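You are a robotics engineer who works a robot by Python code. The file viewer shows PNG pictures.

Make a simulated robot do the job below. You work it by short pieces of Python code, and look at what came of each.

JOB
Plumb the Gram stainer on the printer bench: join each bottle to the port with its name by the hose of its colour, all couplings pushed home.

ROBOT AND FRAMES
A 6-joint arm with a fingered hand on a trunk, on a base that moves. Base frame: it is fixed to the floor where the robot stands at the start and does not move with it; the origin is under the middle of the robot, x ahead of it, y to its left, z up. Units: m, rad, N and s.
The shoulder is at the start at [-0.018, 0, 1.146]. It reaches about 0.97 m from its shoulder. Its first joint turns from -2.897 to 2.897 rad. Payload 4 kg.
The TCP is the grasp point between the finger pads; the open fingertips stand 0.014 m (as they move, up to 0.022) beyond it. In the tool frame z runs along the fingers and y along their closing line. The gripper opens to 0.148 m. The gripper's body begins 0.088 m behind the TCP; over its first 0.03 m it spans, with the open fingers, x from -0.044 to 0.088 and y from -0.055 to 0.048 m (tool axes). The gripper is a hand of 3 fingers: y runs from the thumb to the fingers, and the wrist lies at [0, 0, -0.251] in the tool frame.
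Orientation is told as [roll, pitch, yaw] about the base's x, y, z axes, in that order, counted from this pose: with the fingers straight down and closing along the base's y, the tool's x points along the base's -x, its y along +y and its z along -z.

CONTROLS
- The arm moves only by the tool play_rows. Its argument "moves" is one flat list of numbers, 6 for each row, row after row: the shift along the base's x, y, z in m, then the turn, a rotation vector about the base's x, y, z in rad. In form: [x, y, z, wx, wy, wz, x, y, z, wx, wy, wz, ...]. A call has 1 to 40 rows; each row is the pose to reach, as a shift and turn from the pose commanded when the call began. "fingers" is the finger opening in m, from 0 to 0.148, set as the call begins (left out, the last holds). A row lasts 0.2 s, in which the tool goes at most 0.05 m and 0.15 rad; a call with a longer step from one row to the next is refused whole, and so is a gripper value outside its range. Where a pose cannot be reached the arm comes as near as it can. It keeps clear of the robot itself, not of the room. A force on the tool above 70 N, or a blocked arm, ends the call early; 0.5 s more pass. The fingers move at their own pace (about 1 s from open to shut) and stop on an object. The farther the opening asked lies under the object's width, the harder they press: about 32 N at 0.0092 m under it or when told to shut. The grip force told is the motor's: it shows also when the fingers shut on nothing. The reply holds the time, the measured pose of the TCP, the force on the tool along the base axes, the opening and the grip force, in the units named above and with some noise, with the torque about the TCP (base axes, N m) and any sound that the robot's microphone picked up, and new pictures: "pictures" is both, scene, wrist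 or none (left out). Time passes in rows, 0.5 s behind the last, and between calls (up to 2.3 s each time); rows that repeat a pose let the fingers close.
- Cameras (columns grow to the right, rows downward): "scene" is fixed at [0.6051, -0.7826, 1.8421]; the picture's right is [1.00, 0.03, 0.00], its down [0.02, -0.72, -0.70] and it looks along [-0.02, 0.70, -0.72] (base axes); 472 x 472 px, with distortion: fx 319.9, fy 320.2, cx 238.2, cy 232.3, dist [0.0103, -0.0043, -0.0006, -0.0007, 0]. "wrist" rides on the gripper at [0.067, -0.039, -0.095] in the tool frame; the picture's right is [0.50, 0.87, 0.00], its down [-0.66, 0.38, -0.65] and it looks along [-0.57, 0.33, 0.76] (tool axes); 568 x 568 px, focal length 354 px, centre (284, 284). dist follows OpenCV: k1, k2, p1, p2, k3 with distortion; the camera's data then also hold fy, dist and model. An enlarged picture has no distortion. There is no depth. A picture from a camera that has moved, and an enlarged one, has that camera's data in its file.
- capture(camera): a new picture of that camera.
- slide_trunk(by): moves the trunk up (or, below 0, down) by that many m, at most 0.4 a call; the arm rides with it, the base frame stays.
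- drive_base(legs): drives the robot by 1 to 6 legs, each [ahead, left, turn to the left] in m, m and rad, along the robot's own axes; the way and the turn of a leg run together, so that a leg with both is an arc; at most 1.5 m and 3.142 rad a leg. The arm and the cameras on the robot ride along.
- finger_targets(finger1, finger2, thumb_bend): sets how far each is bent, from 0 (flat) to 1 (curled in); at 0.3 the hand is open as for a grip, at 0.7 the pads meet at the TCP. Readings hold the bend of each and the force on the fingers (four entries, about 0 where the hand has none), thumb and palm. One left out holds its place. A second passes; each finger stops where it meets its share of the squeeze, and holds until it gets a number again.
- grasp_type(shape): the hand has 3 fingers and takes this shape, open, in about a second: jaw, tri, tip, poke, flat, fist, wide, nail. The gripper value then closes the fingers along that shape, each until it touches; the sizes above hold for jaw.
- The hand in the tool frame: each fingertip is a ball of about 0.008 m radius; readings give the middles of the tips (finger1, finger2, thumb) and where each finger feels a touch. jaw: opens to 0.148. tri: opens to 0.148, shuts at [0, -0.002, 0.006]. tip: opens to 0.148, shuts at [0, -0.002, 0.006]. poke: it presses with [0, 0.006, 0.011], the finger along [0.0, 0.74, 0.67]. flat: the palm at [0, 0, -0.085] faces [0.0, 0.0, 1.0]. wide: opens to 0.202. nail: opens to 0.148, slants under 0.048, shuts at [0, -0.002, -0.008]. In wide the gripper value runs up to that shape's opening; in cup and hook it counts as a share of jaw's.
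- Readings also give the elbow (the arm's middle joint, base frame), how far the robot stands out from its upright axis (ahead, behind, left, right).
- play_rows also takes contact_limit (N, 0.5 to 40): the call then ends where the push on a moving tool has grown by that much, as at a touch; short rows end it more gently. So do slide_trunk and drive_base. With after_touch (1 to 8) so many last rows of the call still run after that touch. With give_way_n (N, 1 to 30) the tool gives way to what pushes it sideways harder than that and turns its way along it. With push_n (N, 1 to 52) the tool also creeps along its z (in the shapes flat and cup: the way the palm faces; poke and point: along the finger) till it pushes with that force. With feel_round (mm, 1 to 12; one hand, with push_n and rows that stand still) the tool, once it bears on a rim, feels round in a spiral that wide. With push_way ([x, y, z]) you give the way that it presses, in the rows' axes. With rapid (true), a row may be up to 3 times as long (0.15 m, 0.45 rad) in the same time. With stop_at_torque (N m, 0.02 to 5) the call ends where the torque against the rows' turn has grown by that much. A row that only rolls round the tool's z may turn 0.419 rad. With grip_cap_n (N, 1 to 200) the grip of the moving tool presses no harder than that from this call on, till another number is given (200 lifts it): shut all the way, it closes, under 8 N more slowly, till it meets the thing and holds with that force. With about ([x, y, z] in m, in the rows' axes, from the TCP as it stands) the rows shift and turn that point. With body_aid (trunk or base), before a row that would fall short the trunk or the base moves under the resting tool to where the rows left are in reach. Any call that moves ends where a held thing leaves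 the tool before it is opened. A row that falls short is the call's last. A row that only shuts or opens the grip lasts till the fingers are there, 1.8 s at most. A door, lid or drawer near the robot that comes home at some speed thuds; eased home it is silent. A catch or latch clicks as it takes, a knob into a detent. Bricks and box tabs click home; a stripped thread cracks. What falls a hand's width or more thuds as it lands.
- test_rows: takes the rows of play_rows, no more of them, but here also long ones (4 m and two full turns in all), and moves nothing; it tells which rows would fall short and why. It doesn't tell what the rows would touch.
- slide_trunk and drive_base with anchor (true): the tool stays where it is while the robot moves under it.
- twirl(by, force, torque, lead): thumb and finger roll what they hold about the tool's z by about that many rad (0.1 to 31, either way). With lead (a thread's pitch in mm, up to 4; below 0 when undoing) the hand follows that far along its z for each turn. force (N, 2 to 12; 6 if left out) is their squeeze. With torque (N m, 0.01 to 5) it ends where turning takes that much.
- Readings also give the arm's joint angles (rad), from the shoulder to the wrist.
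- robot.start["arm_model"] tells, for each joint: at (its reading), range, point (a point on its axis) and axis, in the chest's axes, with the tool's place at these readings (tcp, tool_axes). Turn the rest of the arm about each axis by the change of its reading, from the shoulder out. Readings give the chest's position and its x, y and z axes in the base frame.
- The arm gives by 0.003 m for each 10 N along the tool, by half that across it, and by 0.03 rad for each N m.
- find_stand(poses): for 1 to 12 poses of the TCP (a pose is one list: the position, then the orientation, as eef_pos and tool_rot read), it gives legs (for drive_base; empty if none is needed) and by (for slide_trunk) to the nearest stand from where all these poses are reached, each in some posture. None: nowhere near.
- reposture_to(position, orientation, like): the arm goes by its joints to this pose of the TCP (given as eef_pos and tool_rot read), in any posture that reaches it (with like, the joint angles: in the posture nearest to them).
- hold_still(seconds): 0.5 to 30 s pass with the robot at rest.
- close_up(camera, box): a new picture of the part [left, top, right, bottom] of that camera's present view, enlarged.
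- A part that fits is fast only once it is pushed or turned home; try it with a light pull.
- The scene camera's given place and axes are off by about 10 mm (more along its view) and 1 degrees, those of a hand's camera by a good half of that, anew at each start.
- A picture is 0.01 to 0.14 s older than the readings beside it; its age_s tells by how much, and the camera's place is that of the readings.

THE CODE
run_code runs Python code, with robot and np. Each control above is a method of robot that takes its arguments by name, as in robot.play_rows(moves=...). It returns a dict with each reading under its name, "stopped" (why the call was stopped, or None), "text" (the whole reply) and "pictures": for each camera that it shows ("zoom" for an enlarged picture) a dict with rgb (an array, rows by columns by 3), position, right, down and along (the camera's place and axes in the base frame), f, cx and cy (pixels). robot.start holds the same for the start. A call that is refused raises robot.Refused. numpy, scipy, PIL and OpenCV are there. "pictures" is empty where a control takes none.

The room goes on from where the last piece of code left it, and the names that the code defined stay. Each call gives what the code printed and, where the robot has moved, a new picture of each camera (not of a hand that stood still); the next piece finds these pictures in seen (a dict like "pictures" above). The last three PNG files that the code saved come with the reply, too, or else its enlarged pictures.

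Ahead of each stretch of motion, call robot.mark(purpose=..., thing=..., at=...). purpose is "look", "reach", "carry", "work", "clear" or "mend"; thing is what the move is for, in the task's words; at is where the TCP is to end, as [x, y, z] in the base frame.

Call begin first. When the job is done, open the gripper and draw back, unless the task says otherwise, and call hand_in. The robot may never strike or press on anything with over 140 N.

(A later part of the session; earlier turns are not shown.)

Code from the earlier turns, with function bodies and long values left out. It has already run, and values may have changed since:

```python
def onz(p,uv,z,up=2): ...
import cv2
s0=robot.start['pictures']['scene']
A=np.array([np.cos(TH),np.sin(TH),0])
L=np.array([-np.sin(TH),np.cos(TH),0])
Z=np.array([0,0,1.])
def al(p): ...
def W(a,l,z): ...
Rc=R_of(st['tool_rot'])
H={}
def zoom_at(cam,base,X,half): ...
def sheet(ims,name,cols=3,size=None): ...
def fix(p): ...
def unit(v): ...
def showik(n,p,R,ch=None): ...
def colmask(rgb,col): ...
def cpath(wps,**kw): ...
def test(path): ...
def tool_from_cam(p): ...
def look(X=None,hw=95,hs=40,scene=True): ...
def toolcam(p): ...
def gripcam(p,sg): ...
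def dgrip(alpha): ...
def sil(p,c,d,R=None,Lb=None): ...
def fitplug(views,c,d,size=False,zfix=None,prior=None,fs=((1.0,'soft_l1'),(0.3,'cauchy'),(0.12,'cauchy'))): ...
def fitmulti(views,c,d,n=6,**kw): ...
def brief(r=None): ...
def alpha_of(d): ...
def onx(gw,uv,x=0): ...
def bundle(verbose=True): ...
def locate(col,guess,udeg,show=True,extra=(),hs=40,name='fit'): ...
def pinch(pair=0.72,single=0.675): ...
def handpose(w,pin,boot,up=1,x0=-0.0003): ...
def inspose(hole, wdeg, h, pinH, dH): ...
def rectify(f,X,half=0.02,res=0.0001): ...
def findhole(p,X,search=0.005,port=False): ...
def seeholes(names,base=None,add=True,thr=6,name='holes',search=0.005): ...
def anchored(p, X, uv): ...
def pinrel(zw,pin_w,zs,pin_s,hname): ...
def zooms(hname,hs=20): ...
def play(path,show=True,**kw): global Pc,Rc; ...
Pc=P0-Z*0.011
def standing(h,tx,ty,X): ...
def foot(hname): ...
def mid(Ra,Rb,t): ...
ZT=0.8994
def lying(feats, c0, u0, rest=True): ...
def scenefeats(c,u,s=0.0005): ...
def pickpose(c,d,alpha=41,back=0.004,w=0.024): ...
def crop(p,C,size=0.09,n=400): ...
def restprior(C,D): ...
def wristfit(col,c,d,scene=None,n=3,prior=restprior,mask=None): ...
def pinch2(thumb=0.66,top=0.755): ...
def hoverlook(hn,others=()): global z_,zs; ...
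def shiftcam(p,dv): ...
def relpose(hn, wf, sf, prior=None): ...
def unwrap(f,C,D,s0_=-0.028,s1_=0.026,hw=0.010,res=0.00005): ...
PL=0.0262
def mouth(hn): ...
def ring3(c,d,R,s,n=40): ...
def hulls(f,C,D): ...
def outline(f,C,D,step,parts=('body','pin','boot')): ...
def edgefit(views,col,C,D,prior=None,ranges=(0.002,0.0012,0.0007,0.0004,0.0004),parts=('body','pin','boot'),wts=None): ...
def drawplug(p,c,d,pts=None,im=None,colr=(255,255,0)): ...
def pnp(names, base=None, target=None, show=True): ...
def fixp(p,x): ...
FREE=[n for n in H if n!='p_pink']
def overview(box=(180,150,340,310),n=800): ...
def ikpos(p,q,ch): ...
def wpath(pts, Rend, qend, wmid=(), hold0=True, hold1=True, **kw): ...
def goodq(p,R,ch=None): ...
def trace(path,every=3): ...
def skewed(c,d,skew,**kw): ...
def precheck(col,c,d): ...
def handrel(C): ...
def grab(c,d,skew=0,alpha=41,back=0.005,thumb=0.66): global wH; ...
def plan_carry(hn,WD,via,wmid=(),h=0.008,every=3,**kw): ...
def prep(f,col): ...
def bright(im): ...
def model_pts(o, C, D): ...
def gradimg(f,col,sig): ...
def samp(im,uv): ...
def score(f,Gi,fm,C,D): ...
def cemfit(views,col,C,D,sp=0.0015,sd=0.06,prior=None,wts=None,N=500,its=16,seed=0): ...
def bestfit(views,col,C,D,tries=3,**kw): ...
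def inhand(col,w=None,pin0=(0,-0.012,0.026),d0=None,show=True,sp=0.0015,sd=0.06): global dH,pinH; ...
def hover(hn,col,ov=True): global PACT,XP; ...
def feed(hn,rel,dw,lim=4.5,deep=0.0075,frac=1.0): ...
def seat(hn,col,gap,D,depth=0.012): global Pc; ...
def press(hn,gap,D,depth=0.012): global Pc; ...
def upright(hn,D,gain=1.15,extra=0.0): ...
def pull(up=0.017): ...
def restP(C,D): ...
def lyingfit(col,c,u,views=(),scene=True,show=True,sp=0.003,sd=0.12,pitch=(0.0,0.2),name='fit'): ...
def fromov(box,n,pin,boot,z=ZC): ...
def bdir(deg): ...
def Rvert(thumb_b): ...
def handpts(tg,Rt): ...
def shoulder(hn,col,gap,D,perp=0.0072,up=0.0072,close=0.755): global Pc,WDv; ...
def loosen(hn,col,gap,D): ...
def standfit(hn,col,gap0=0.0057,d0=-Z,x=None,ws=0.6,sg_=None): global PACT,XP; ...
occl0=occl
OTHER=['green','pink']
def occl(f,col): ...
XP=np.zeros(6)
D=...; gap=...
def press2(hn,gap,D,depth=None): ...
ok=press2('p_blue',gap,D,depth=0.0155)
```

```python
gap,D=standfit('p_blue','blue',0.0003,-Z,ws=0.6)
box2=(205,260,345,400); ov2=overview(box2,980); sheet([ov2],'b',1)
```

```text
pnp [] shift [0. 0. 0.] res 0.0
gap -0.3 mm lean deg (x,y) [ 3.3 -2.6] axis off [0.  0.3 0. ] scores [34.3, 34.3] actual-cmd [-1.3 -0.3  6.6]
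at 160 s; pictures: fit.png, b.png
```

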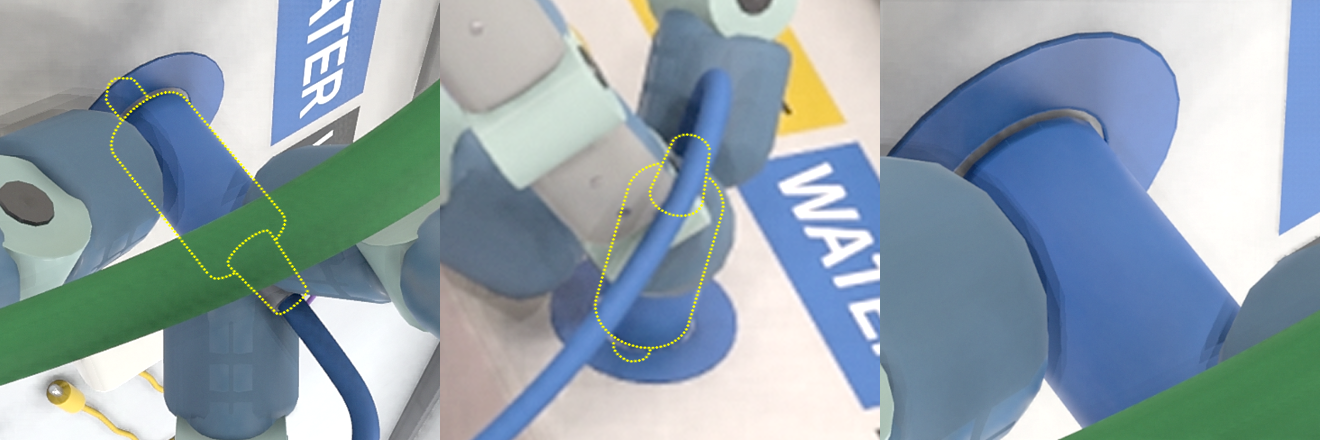

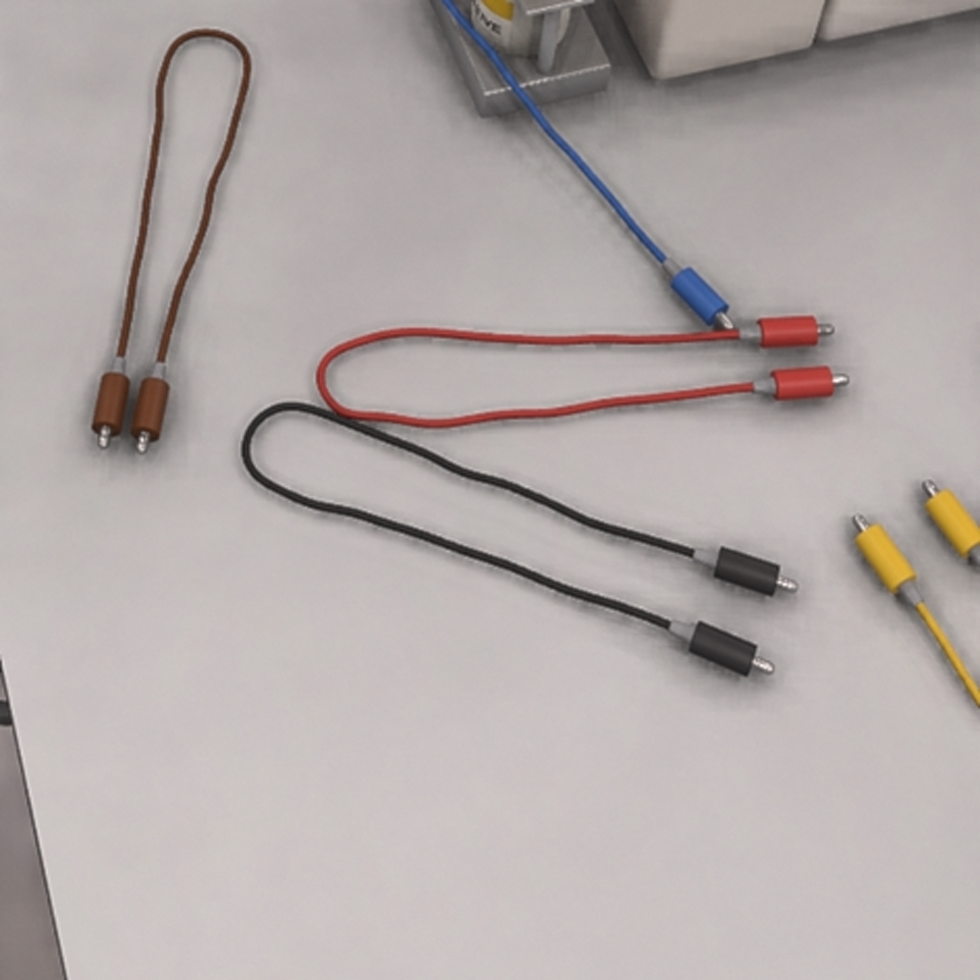

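```python
fs=fix(s0)
for n,uv,z in [('plate1',(215+523/8,170+730/8),0.98),('plate2',(215+598/8,170+714/8),0.98),('base1',(205+483/7,260+95/7),0.92),('base2',(205+608/7,260+68/7),0.92),('machine',(205+660/7,260+78/7),ZT)]:
    print(n,al(onz(fs,uv,z,1)))
c0,u=fromov(box2,980,(732,328),(664,261)); c,d=lyingfit('blue',c0,u,pitch=(0,0.03))
# rough model of the hand and wrist: spheres (tool frame), and of the fixed things: boxes and cylinders (bench frame)
def handsph(thumb=True):
    S=[]
    for ang in (30,150,-90):
        e=np.array([np.cos(np.radians(ang)),np.sin(np.radians(ang)),0])
        pts=[(0.02,0.006),(0.037,-0.008),(0.064,-0.04),(0.04,-0.09)]
        for (r0,z0),(r1,z1) in zip(pts,pts[1:]):
            for t in (0,0.33,0.66): S.append(np.r_[e*(r0+(r1-r0)*t)+np.array([0,0,z0+(z1-z0)*t]),0.0095])
    for z,r in ((-0.09,0.036),(-0.105,0.036),(-0.125,0.028),(-0.15,0.02),(-0.18,0.02),(-0.21,0.026)):
        for k in range(8): S.append([r*np.cos(k*np.pi/4),r*np.sin(k*np.pi/4),z,0.014])
    S+= [[0.067,-0.039,-0.103,0.018],[0,0,-0.251,0.056]]
    return np.array(S)
HS=handsph()
def obst(P):
    P=np.atleast_2d(P); Q=np.c_[P@A,P@L,P[:,2]]; out={}
    def box(lo,hi): return np.linalg.norm(np.maximum(np.maximum(np.array(lo)-Q,Q-np.array(hi)),0),axis=1)
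    out['base']=box((0.643,-0.298,0.8),(0.715,0.26,0.92)); out['plate']=box((0.66,-0.292,0.8),(0.70,0.25,0.982)); out['machine']=box((0.733,-0.303,0.8),(1.1,0.25,1.0155)); out['wall']=box((0.3,0.369,0.8),(1.3,0.6,1.25))
    for n,X in H.items():
        rad=np.linalg.norm(P[:,:2]-X[:2],axis=1)
        if n[0]=='b': out[n+'_cap']=np.hypot(np.maximum(rad-0.016,0),np.maximum(P[:,2]-X[2],0))
        if n not in FREE: out[n]=np.hypot(np.maximum(rad-0.007,0),np.maximum(P[:,2]-X[2]-0.036,0))
    return out
def clear(p,R,skip=()):
    P=p+HS[:,:3]@R.T; o=obst(P); res=sorted([(float((v-HS[:,3]).min()),k,int((v-HS[:,3]).argmin())) for k,v in o.items() if k not in skip])
    return [(round(a*1000),k,np.round(HS[i,:3],2).tolist()) for a,k,i in res[:3]]
for alpha in (41,45,48):
  for sk in (0,7):
    tg,Rt=skewed(c,d,sk,alpha=alpha,back=0.005); print(alpha,sk,clear(tg,Rt)); showik('',tg,Rt)
```

```text
plate1 [ 0.6654 -0.2868  0.98  ]
plate2 [ 0.6996 -0.287   0.98  ]
base1 [ 0.6465 -0.2893  0.92  ]
base2 [ 0.7139 -0.2899  0.92  ]
machine [ 0.7459 -0.289   0.8994]
blue c [ 0.8026 -0.1897  0.9064] al [ 0.7106 -0.4185  0.9064] yaw -54.4 pitch -0.7 scores [45.3, 45.3, 45.3] spread 0.1
41 0 [(0, 'plate', [-0.02, 0.02, -0.12]), (9, 'b_pink', [0.0, 0.0, -0.25]), (11, 'b_yellow_cap', [0.0, 0.02, -0.18])]
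 [([0.25, 0.93, 1.34, -1.29, 0.69, -1.12], True), ([0.25, 0.93, 1.34, 1.85, -0.69, 2.02], True)]
41 7 [(2, 'plate', [-0.02, 0.02, -0.12]), (17, 'b_yellow_cap', [-0.01, 0.01, -0.18]), (20, 'machine', [-0.04, 0.0, -0.1])]
 [([0.27, 0.89, 1.43, -1.44, 0.58, -1.06], True), ([0.27, 0.89, 1.43, 1.7, -0.58, 2.08], True)]
45 0 [(5, 'plate', [0.0, 0.03, -0.12]), (17, 'machine', [-0.03, 0.0, -0.12]), (20, 'b_yellow_cap', [0.0, 0.02, -0.18])]
 [([0.27, 0.92, 1.31, -1.18, 0.67, -1.24], True), ([0.27, 0.92, 1.31, 1.96, -0.67, 1.91], True)]
45 7 [(8, 'plate', [-0.02, 0.02, -0.12]), (22, 'machine', [-0.04, 0.0, -0.1]), (26, 'b_yellow_cap', [-0.01, 0.01, -0.15])]
 [([0.29, 0.88, 1.4, -1.3, 0.56, -1.21], True), ([0.29, 0.88, 1.4, 1.84, -0.56, 1.93], True)]
48 0 [(10, 'plate', [0.0, 0.03, -0.12]), (18, 'machine', [-0.03, 0.0, -0.12]), (28, 'b_yellow_cap', [0.0, 0.02, -0.15])]
 [([0.28, 0.92, 1.29, -1.06, 0.66, -1.35], True), ([0.28, 0.92, 1.29, 2.08, -0.66, 1.79], True)]
48 7 [(15, 'plate', [-0.02, 0.02, -0.12]), (24, 'machine', [-0.04, 0.0, -0.1]), (32, 'b_yellow_cap', [-0.01, 0.01, -0.15])]
 [([0.3, 0.88, 1.37, -1.16, 0.54, -1.35], True), ([0.3, 0.88, 1.37, 1.98, -0.54, 1.79], True)]
at 160 s; pictures: fit.png
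```

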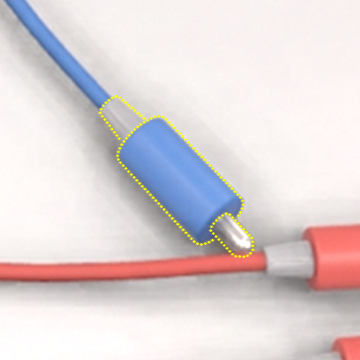

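```python
def obst(P):
    P=np.atleast_2d(P); Q=np.c_[P@A,P@L,P[:,2]]; out={}
    def box(lo,hi): return np.linalg.norm(np.maximum(np.maximum(np.array(lo)-Q,Q-np.array(hi)),0),axis=1)
    out['base']=box((0.643,-0.291,0.8),(0.715,0.25,0.92)); out['plate']=box((0.658,-0.288,0.8),(0.702,0.247,0.982)); out['machine']=box((0.742,-0.291,0.8),(1.1,0.25,1.0155)); out['wall']=box((0.3,0.369,0.8),(1.3,0.6,1.25))
    for n,X in H.items():
        rad=np.linalg.norm(P[:,:2]-X[:2],axis=1)
        if n[0]=='b': out[n+'_cap']=np.hypot(np.maximum(rad-0.016,0),np.maximum(P[:,2]-X[2],0))
        if n not in FREE: out[n]=np.hypot(np.maximum(rad-0.007,0),np.maximum(P[:,2]-X[2]-0.036,0))
    return out
def pclear(path,skip=(),start=0):
    rs=[(clear(p,R,skip)[0],i) for i,(p,R) in enumerate(path) if i>=start]; rs.sort(key=lambda x:x[0][0]); print('least room',rs[:3])
robot.mark(purpose='work',thing='blue hose plug: light pull',at=[float(x) for x in Pc+Z*0.015])
pull(0.016)
tg,Rt=skewed(c,d,5,alpha=45,back=0.005); hv=tg+Z*0.018
qe=goodq(hv,Rt)
path=wpath([Pc+Z*0.03+WDv*0.018,Pc+Z*0.09+WDv*0.025,W(0.725,-0.26,1.15),W(0.705,-0.41,1.07),hv+Z*0.04,hv],Rt,qe)
trace(path,3); test(path); pclear(path,start=2)
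```

```text
pull: F [1.0, 0.3, -0.9] ff [3.4, 3.6] None
0 [ 0.753 -0.19   1.072] wr [ 0.62 -0.09  1.26] [ 0.02  0.53  1.53 -0.85  0.53  1.27] 
3 [ 0.741 -0.186  1.132] wr [ 0.6  -0.08  1.31] [ 0.    0.41  1.59 -0.9   0.54  0.92] 
6 [ 0.735 -0.212  1.147] wr [ 0.59 -0.1   1.32] [ 0.03  0.38  1.6  -0.96  0.55  0.56] 
9 [ 0.728 -0.249  1.145] wr [ 0.59 -0.12  1.31] [ 0.08  0.39  1.6  -1.01  0.56  0.19] 
12 [ 0.721 -0.292  1.131] wr [ 0.59 -0.15  1.3 ] [ 0.14  0.43  1.59 -1.07  0.57 -0.17] 
15 [ 0.713 -0.351  1.101] wr [ 0.6  -0.2   1.27] [ 0.22  0.51  1.56 -1.12  0.58 -0.53] 
18 [ 0.707 -0.401  1.056] wr [ 0.62 -0.24  1.22] [ 0.28  0.62  1.5  -1.18  0.58 -0.88] 
21 [ 0.709 -0.413  0.984] wr [ 0.63 -0.25  1.16] [ 0.29  0.76  1.44 -1.23  0.59 -1.19] 
23 [ 0.709 -0.413  0.938] wr [ 0.64 -0.25  1.11] [ 0.28  0.85  1.4  -1.24  0.59 -1.25] 
24 rows: every row is in reach
least room [((18, 'plate', [-0.03, 0.03, -0.1]), 23), ((23, 'plate', [0.0, 0.04, -0.1]), 22), ((39, 'machine', [-0.04, 0.02, -0.07]), 21)]
at 161 s; pictures: scene, wrist
```

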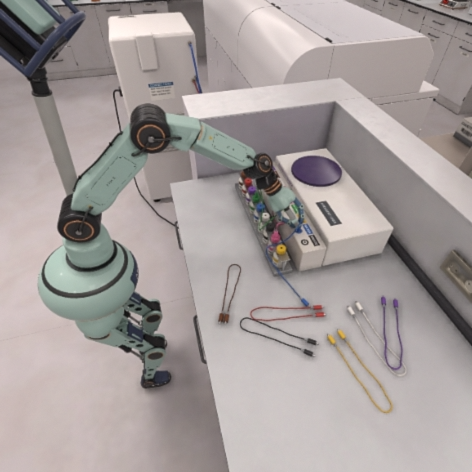

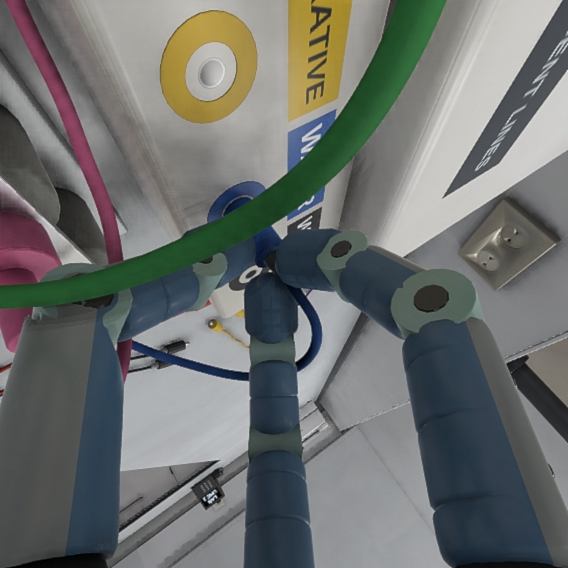

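```python
path=wpath([Pc+Z*0.022+WDv*0.024,Pc+Z*0.07+WDv*0.045,W(0.705,-0.20,1.16),W(0.70,-0.41,1.09),hv+Z*0.04,hv],Rt,qe)
trace(path,4); pclear(path,start=2)
robot.mark(purpose='reach',thing='blue hose, free plug',at=[float(x) for x in tg])
r=play(path,fingers=0.024)
OTHER=['green','pink','red']
c2,d2=precheck('blue',c,d)
```

```text
0 [ 0.75  -0.187  1.069] wr [ 0.62 -0.09  1.26] [ 0.01  0.52  1.54 -0.85  0.53  1.26] 
4 [ 0.724 -0.174  1.124] wr [ 0.58 -0.07  1.31] [-0.02  0.38  1.65 -0.92  0.54  0.81] 
8 [ 0.712 -0.191  1.147] wr [ 0.57 -0.08  1.32] [-0.    0.33  1.69 -0.99  0.55  0.34] 
12 [ 0.705 -0.245  1.142] wr [ 0.57 -0.12  1.31] [ 0.07  0.35  1.69 -1.07  0.57 -0.15] 
16 [ 0.702 -0.356  1.103] wr [ 0.6  -0.2   1.27] [ 0.22  0.49  1.59 -1.14  0.58 -0.65] 
20 [ 0.706 -0.412  1.019] wr [ 0.62 -0.24  1.19] [ 0.29  0.69  1.47 -1.21  0.59 -1.1 ] 
23 [ 0.709 -0.413  0.938] wr [ 0.64 -0.25  1.11] [ 0.28  0.85  1.4  -1.24  0.59 -1.25] 
least room [((18, 'plate', [-0.03, 0.03, -0.1]), 23), ((23, 'plate', [0.0, 0.04, -0.1]), 22), ((39, 'machine', [-0.04, 0.02, -0.07]), 21)]
t 167.0 stop None pos [ 0.7984 -0.1841  0.9391] al [ 0.7083 -0.412   0.9391] rpy [-0.802, 0.004, 0.702] F [0.1, -0.7, -0.8] w 0.0243 gf 0.0
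blue c [ 0.802  -0.1914  0.9072] al [ 0.7096 -0.42    0.9072] yaw -51.0 pitch 2.0 scores [72.9, 72.9, 72.9] spread 0.0
at 167 s; pictures: scene, wrist, fit.png
```

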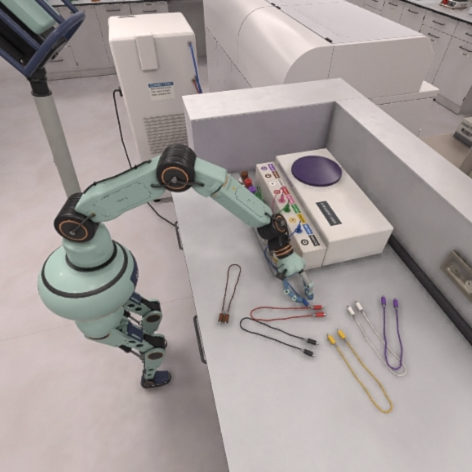

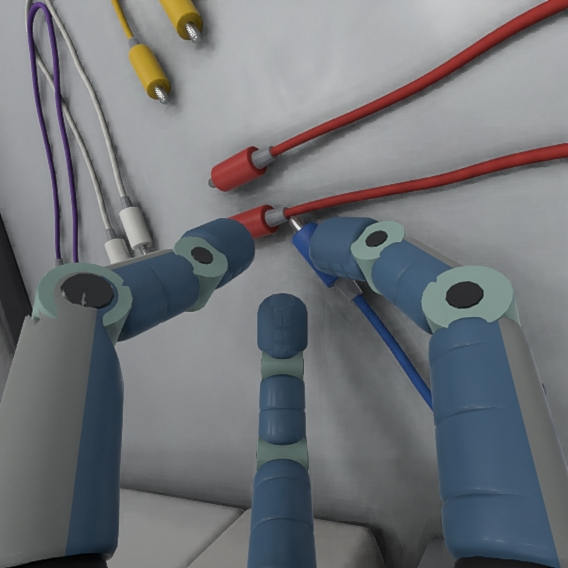

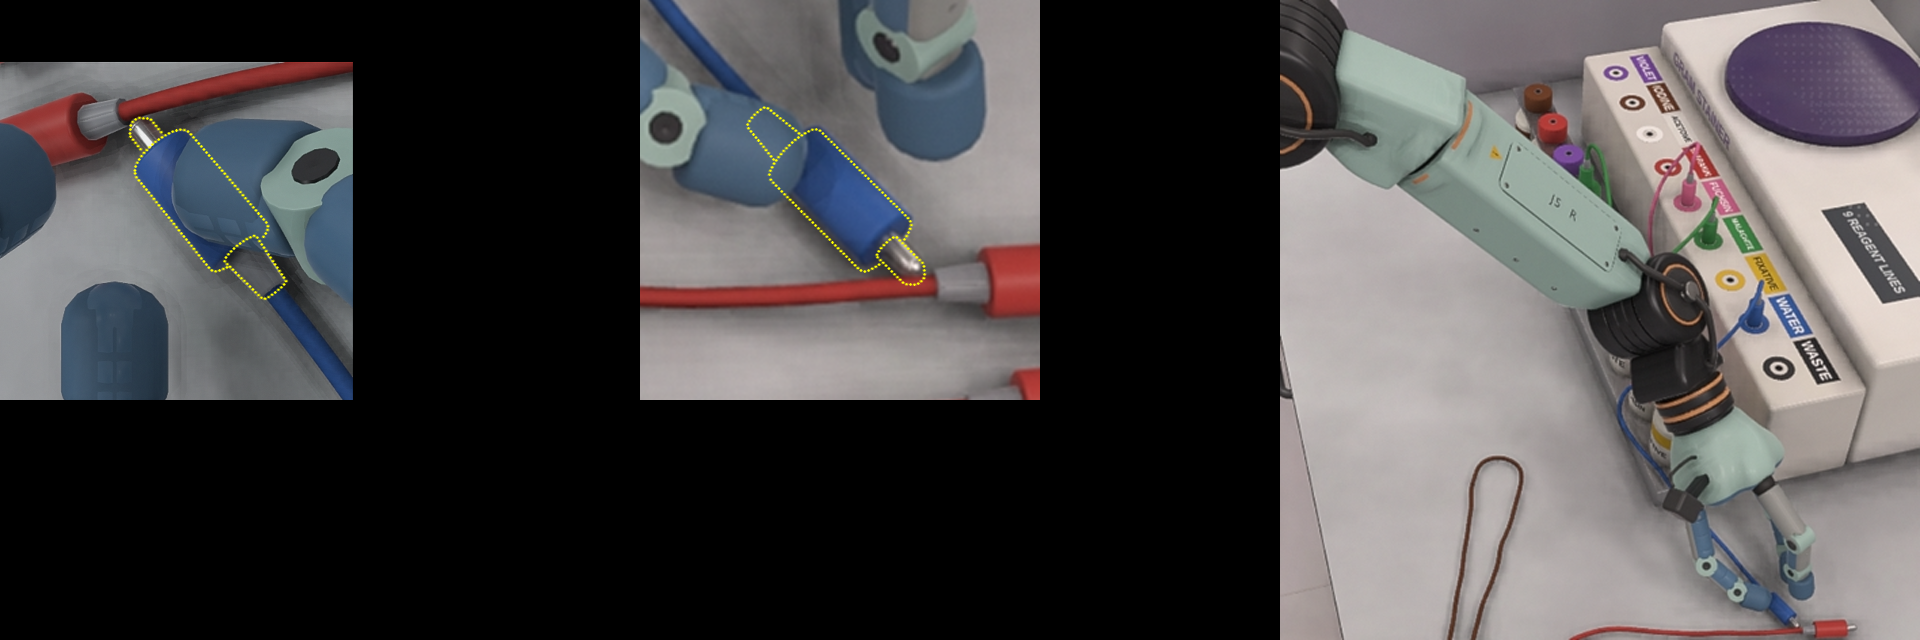

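```python
c,d=c2,d2
tg,Rt=skewed(c,d,3,alpha=43,back=0.0055); print(clear(tg,Rt))
ok=grab(c,d,3,43,back=0.0055,thumb=0.667); print(ok)
if ok:
    im=inhand('blue',w=wH,d0=dgrip(45),show=False)
    tg,Rt,path=plan_carry('b_blue',-38,[W(0.66,-0.41,1.04),W(0.58,-0.28,1.10),W(0.58,-0.08,1.11),W(0.66,-0.015,1.11)],every=3)
    test(path); pclear(path,start=1); sheet([im],'hand',1)
```

```text
[(15, 'plate', [-0.02, 0.02, -0.12]), (29, 'b_yellow_cap', [-0.01, 0.01, -0.18]), (37, 'b_pink', [0.0, 0.0, -0.25])]
cmd-cam [-0.2 -0.5 -0.5] cmd-eef [ 1.3 -1.  -1.1]
down by [ -0.7  -3.  -18. ]
t 168.6 stop None pos [ 0.7969 -0.1886  0.9196] al [ 0.7055 -0.4158  0.9196] rpy [-0.789, 0.004, 0.732] F [-1.3, 0.1, 2.2] w 0.0241 gf 0.0
 ff [1.4, 1.3, 0.1, 0.0, 0.0, 0.0]
step 1 [2.3, 2.4] [0.0139, -0.0138]
t 170.9 stop None pos [ 0.7977 -0.1877  0.9199] al [ 0.7065 -0.4152  0.9199] rpy [-0.789, 0.004, 0.732] F [0.4, 0.3, -0.1] w 0.0078 gf 6.5
 bend [0.67, 0.68, 0.66] ff [6.4, 6.5, 0.0, 0.1, 0.0, 0.1] tq [-0.04, -0.01, 0.02] 
 tips(grip) [[0.0117, 0.0031, 0.0061], [-0.0116, 0.0034, 0.0059], [0.0002, -0.0149, 0.0057]]
 touch(grip) [[0.007, 0.0054, 0.0067], [-0.0073, 0.0035, 0.006], None]
  ['mean force: [-0.1, -0.22, 0.85]']
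True
in hand: pin [ 0.0004 -0.0132  0.0249] d [-0.0004 -0.7181  0.696 ] alpha 45.9 scores [41.5, 41.4, 41.4] spread 0.0
goal [-0.37  0.47  1.81 -1.28  0.73  2.02]
0 [ 0.708 -0.416  0.922] wr [ 0.63 -0.25  1.1 ] [ 0.29  0.87  1.4  -1.27  0.56 -1.23] 
3 [ 0.685 -0.413  1.007] wr [ 0.6  -0.25  1.18] [ 0.3   0.67  1.55 -1.28  0.56 -1.05] 
6 [ 0.633 -0.365  1.06 ] wr [ 0.55 -0.2   1.23] [ 0.25  0.45  1.79 -1.28  0.59 -0.62] 
9 [ 0.592 -0.278  1.092] wr [ 0.49 -0.13  1.27] [ 0.11  0.24  2.01 -1.28  0.61 -0.14] 
12 [ 0.58  -0.187  1.105] wr [ 0.46 -0.05  1.28] [-0.07  0.14  2.11 -1.28  0.64  0.36] 
15 [ 0.588 -0.105  1.108] wr [0.45 0.01 1.28] [-0.24  0.14  2.11 -1.28  0.67  0.84] 
18 [ 0.617 -0.05   1.11 ] wr [0.47 0.05 1.28] [-0.34  0.2   2.02 -1.28  0.69  1.27] 
21 [ 0.656 -0.02   1.106] wr [0.5  0.08 1.27] [-0.37  0.3   1.89 -1.28  0.71  1.66] 
24 [ 0.673 -0.015  1.054] wr [0.53 0.09 1.23] [-0.37  0.45  1.82 -1.28  0.73  2.01] 
25 [ 0.673 -0.015  1.04 ] wr [0.53 0.1  1.21] [-0.37  0.47  1.81 -1.28  0.73  2.02] 
26 rows: every row is in reach
least room [((10, 'b_blue_cap', [0.0, -0.02, 0.01]), 25), ((21, 'plate', [-0.03, 0.03, -0.1]), 1), ((23, 'b_blue_cap', [0.0, -0.02, 0.01]), 24)]
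at 171 s; pictures: scene, wrist, fit.png, hand.png
```

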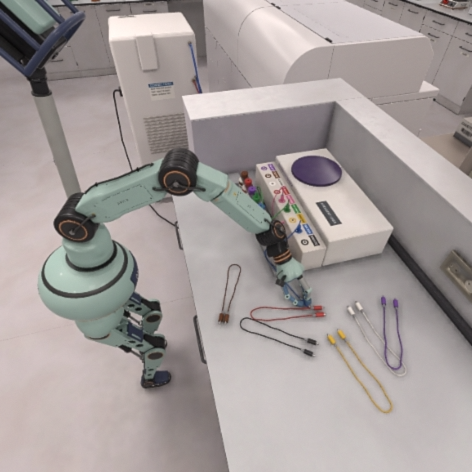

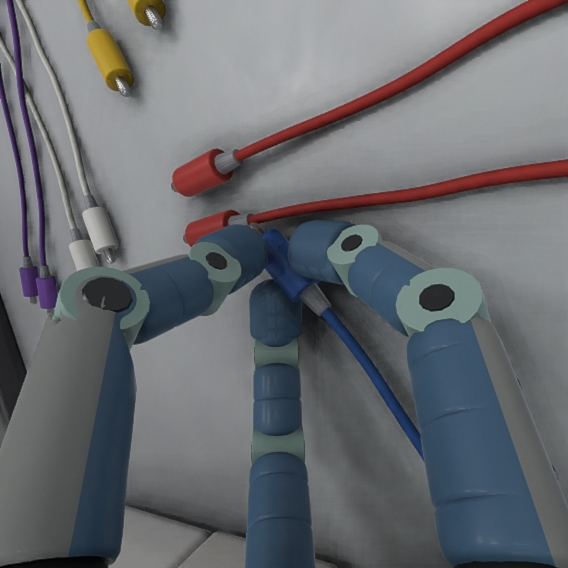

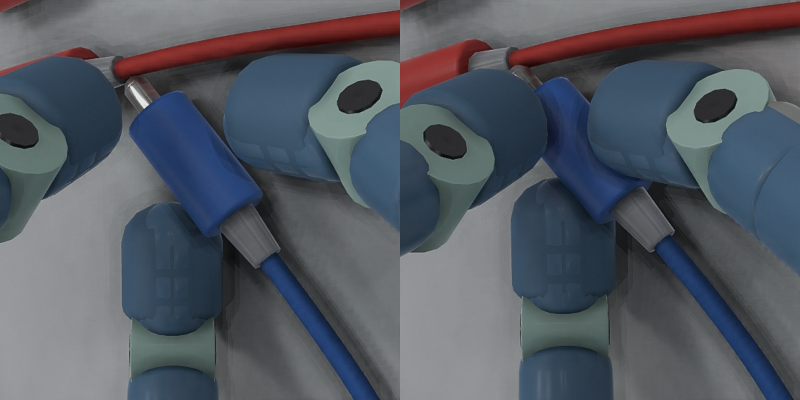

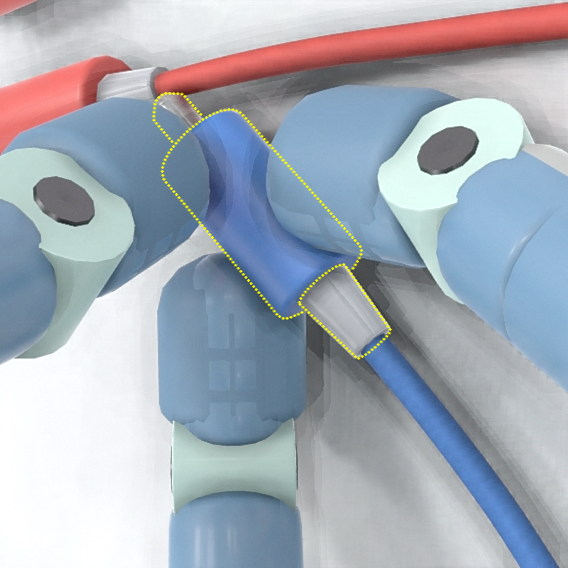

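```python
robot.mark(purpose='carry',thing='blue hose plug to the blue bottle',at=[float(x) for x in tg])
r=play(path); brief()
rel,dw=hover('b_blue','blue')
```

```text
t 176.6 stop None pos [0.6476 0.1856 1.0413] al [ 0.6735 -0.0142  1.0413] rpy [0.798, 0.003, -1.933] F [0.1, 0.0, 0.9] w 0.0079 gf 6.3
 bend [0.67, 0.68, 0.66] ff [6.3, 6.5, 0.0, 0.1, 0.0, 0.1] tq [-0.01, -0.02, -0.02] 
 tips(grip) [[0.0117, 0.0031, 0.0061], [-0.0116, 0.0034, 0.0059], [0.0002, -0.0149, 0.0057]]
 touch(grip) [[0.0068, 0.0045, 0.0068], [-0.0073, 0.0031, 0.007], None]
in hand: pin [ 0.     -0.0136  0.0248] d [ 0.0142 -0.7526  0.6583] alpha 48.8 scores [40.6, 40.6, 40.6] spread 0.0
pnp [('p_red', 20, [0.7, 1.1]), ('b_blue', 13, [0.4, 1.3])] shift [-0.5 -1.1  0.1] res 1.4
pin-hole mm [-1.1 -0.  10.6] lean [ 2.6 -2.1] actual-cmd [-0.6  0.   0.1]
at 178 s; pictures: scene, wrist, fit.png
```

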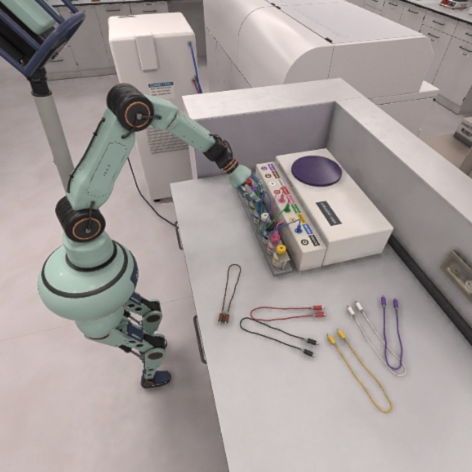

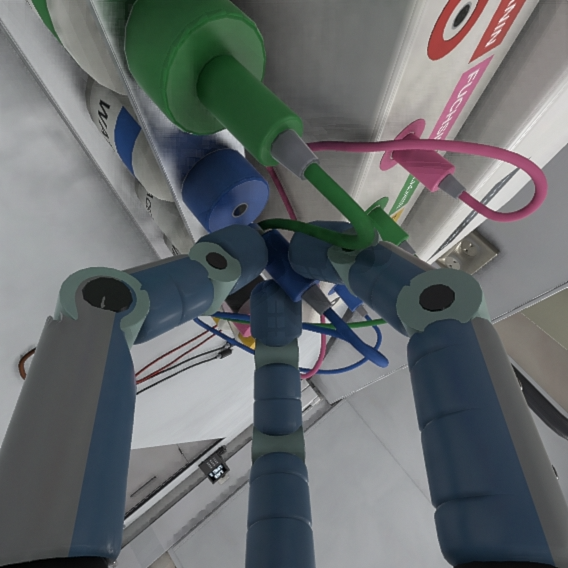

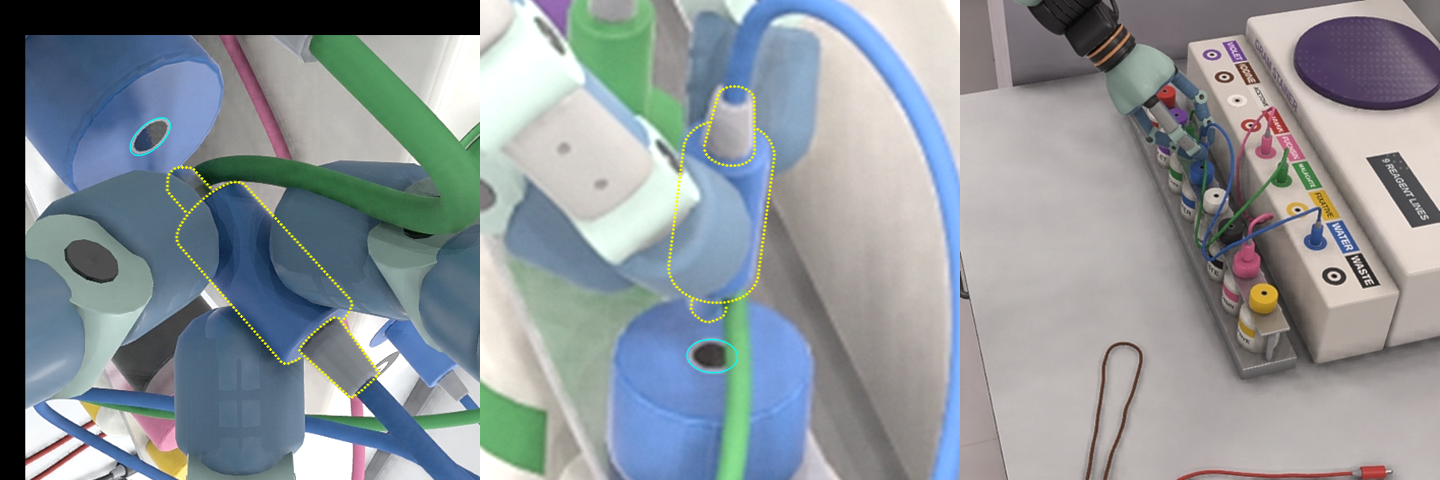

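```python
P0=Pc.copy(); ex=np.array([-1.0,-0.1,0])
robot.mark(purpose='mend',thing='blue hose plug: get past the green hose',at=[float(x) for x in P0])
path=cpath([(P0+Z*0.045,Rc),(P0+Z*0.05+ex*0.016,Rc),(P0+Z*0.02+ex*0.018,Rc),(P0+Z*0.0+ex*0.018,Rc),(P0-Z*0.001,Rc)],vmax=0.014)
print([np.round((p-P0)*1000).tolist() for p,R in path]); pclear(path)
r=play(path)
rel,dw=hover('b_blue','blue')
```

```text
[[-0.0, -0.0, 7.0], [-1.0, -0.0, 20.0], [-2.0, -0.0, 33.0], [-6.0, -1.0, 46.0], [-16.0, -2.0, 42.0], [-17.0, -2.0, 29.0], [-18.0, -2.0, 16.0], [-15.0, -2.0, 3.0], [-5.0, -0.0, -1.0], [0.0, 0.0, -1.0]]
least room [((9, 'b_blue_cap', [0.0, -0.02, 0.01]), 9), ((10, 'b_blue_cap', [0.0, -0.02, 0.01]), 8), ((16, 'b_blue_cap', [0.0, -0.02, 0.01]), 0)]
t 180.3 stop None pos [0.6479 0.1844 1.0374] al [ 0.6735 -0.0154  1.0374] rpy [0.794, 0.002, -1.932] F [-0.2, 0.4, 0.4] w 0.0078 gf 6.1
in hand: pin [-0.0003 -0.0139  0.0246] d [ 0.0045 -0.7636  0.6457] alpha 49.8 scores [39.9, 39.9, 39.9] spread 0.1
pnp [('b_blue', 12, [-3.0, 2.5])] shift [ 1.2 -0.   1.7] res 2.1
pin-hole mm [-2.  -1.3  7.8] lean [ 3.8 -1.9] actual-cmd [-1.  -1.  -1.7]
at 180 s; pictures: scene, wrist, fit.png
```

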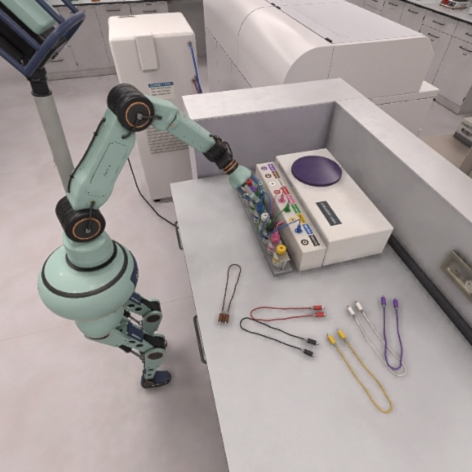

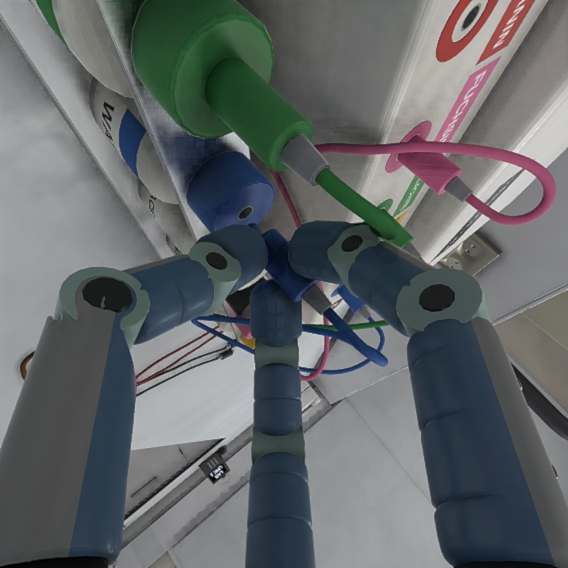

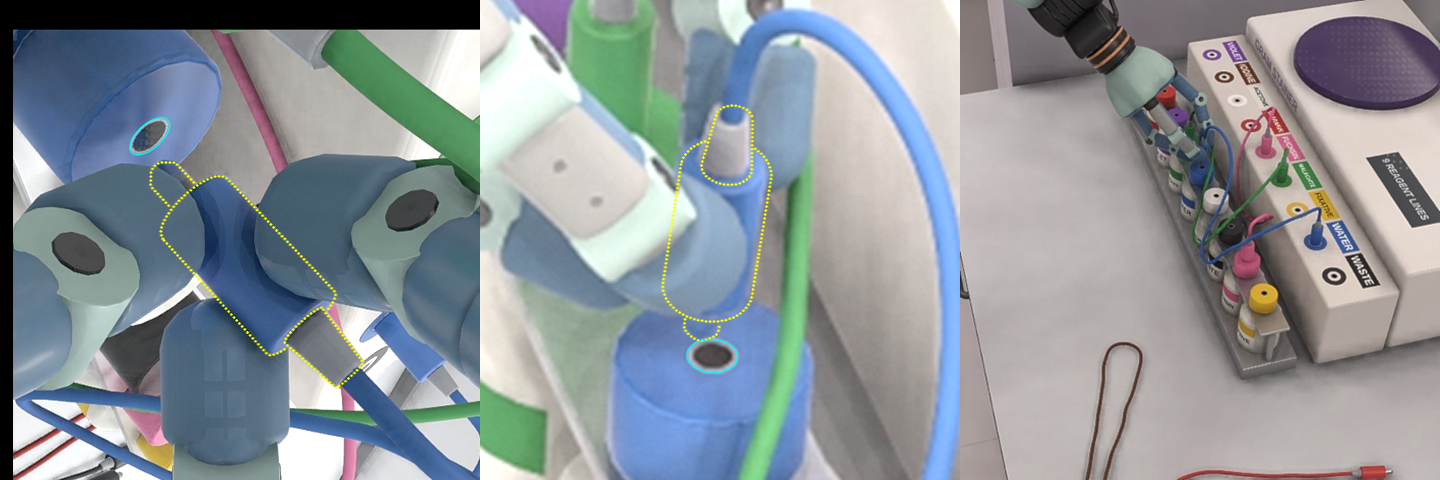

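```python
robot.mark(purpose='work',thing='blue hose plug into the blue bottle',at=[float(x) for x in Pc-rel-Z*0.002])
base=feed('b_blue',rel,dw,frac=0.6,lim=4.5)
gap,D=standfit('b_blue','blue'); brief()
```

```text
fed: ball centre 5.5 mm below the mouth F [-0.7, -0.2, 4.3] ff [6.4, 6.8, 0.0, 0.0, 0.0, 0.0] stop False None
pnp [('p_red', 20, [-1.1, 0.9]), ('b_white', 9, [0.1, 1.8])] shift [-0.8 -0.4  0.5] res 1.0
gap 6.5 mm lean deg (x,y) [-0.1  0.7] axis off [-0.1  0.1 -0. ] scores [60.0, 59.9] actual-cmd [-1.6 -0.8  1.7]
 bend [0.67, 0.68, 0.66] ff [6.4, 6.8, 0.0, 0.0, 0.0, 0.0] tq [0.01, 0.0, 0.03] 
 tips(grip) [[0.0116, 0.006, 0.0059], [-0.0125, 0.0046, 0.0057], [0.0002, -0.0149, 0.0057]]
 touch(grip) [[0.0057, 0.0049, 0.007], [-0.0069, 0.006, 0.0061], None]
at 182 s; pictures: scene, wrist, fit.png
```

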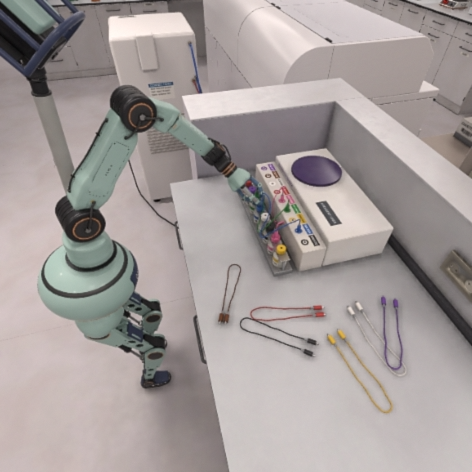

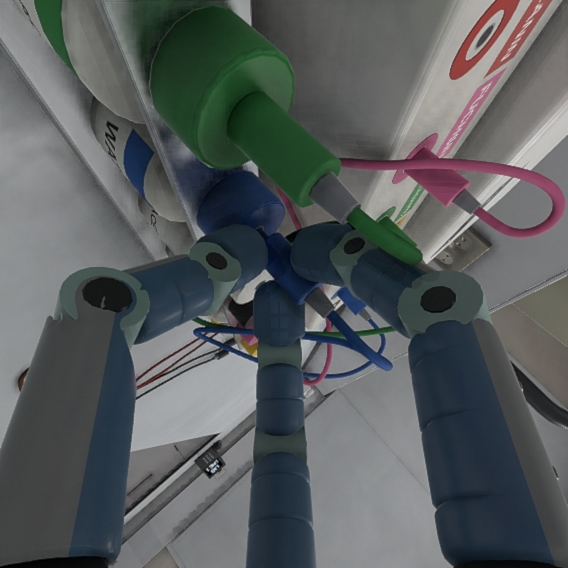

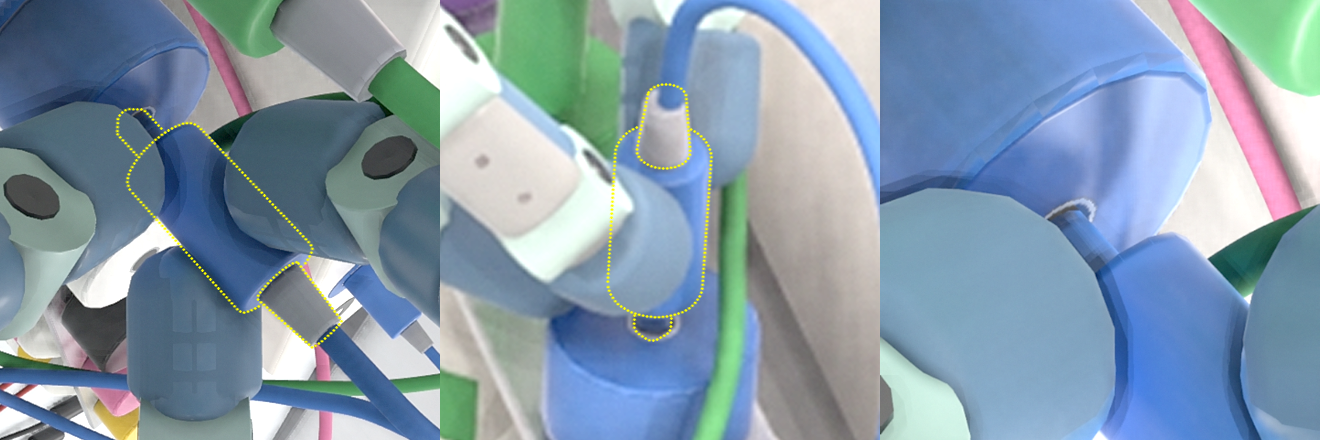

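```python
good,gap,D=loosen('b_blue','blue',gap,D)
if good: gap,D=shoulder('b_blue','blue',gap,D)
```

```text
loose: F [0.1, 0.3, 0.8] ff [0.1, 0.1]
pnp [('p_red', 21, [-2.7, -1.2]), ('b_white', 14, [-1.4, -1.3])] shift [1.2 1.5 0.3] res 1.9
gap 6.5 mm lean deg (x,y) [ 2.4 -0.8] axis off [ 0.5 -0.2 -0. ] scores [69.3, 69.3] actual-cmd [-1.5 -1.   0.3]
on the shoulder: F [1.0, -0.5, 2.9] ff [7.4, 7.2] [[0.0092, 0.003, 0.003], [-0.009, 0.0031, 0.003]]
pnp [] shift [0. 0. 0.] res 0.0
gap 6.2 mm lean deg (x,y) [-5.6  1.1] axis off [-0.3  0.7 -0. ] scores [47.4, 47.4] actual-cmd [-0.6 -0.6 -1.8]
at 185 s; pictures: scene, wrist, fit.png
```

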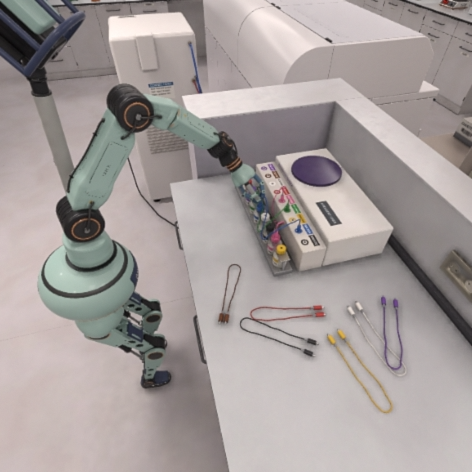

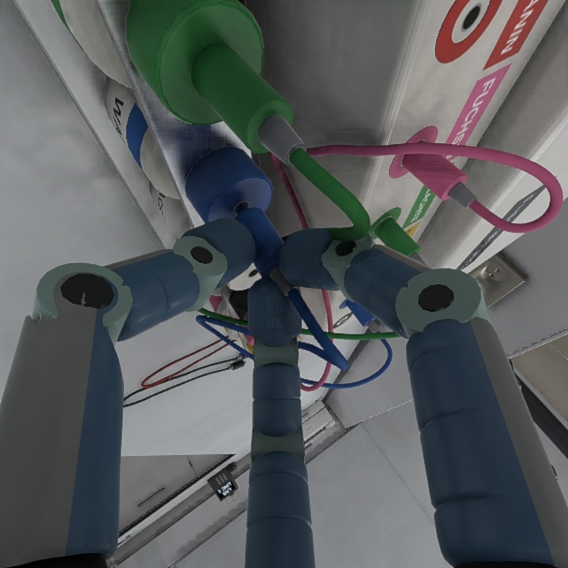

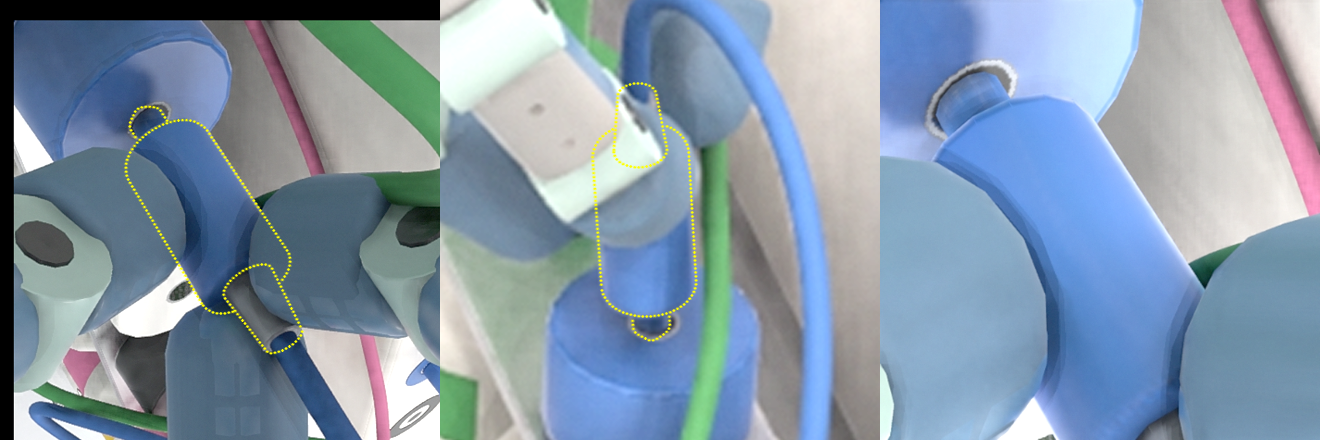

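```python
robot.mark(purpose='work',thing='blue hose plug: press home in the blue bottle',at=[float(x) for x in Pc-Z*0.016])
ok=press2('b_blue',gap,D,depth=0.0165); print(ok); brief()
box2=(205,260,345,400); ov2=overview(box2,980); sheet([ov2],'b',1)
```

```text
OFF [-0.0008  0.      0.006 ]
pressed: F [-0.2, -0.6, 15.9] ff [12.2, 12.5] heard snap None
True
 bend [0.7, 0.7, 0.63] ff [12.2, 12.5, 0.0, 0.0, 0.1, 0.1] tq [-0.03, -0.11, 0.05] 
 tips(grip) [[0.009, 0.0058, 0.0037], [-0.0088, 0.0045, 0.0023], [0.0003, -0.0202, 0.0062]]
 touch(grip) [[0.0046, 0.003, 0.0058], [-0.0049, 0.0031, 0.0053], None]
  ['heard: snap']
at 187 s; pictures: scene, wrist, home.png, b.png
```

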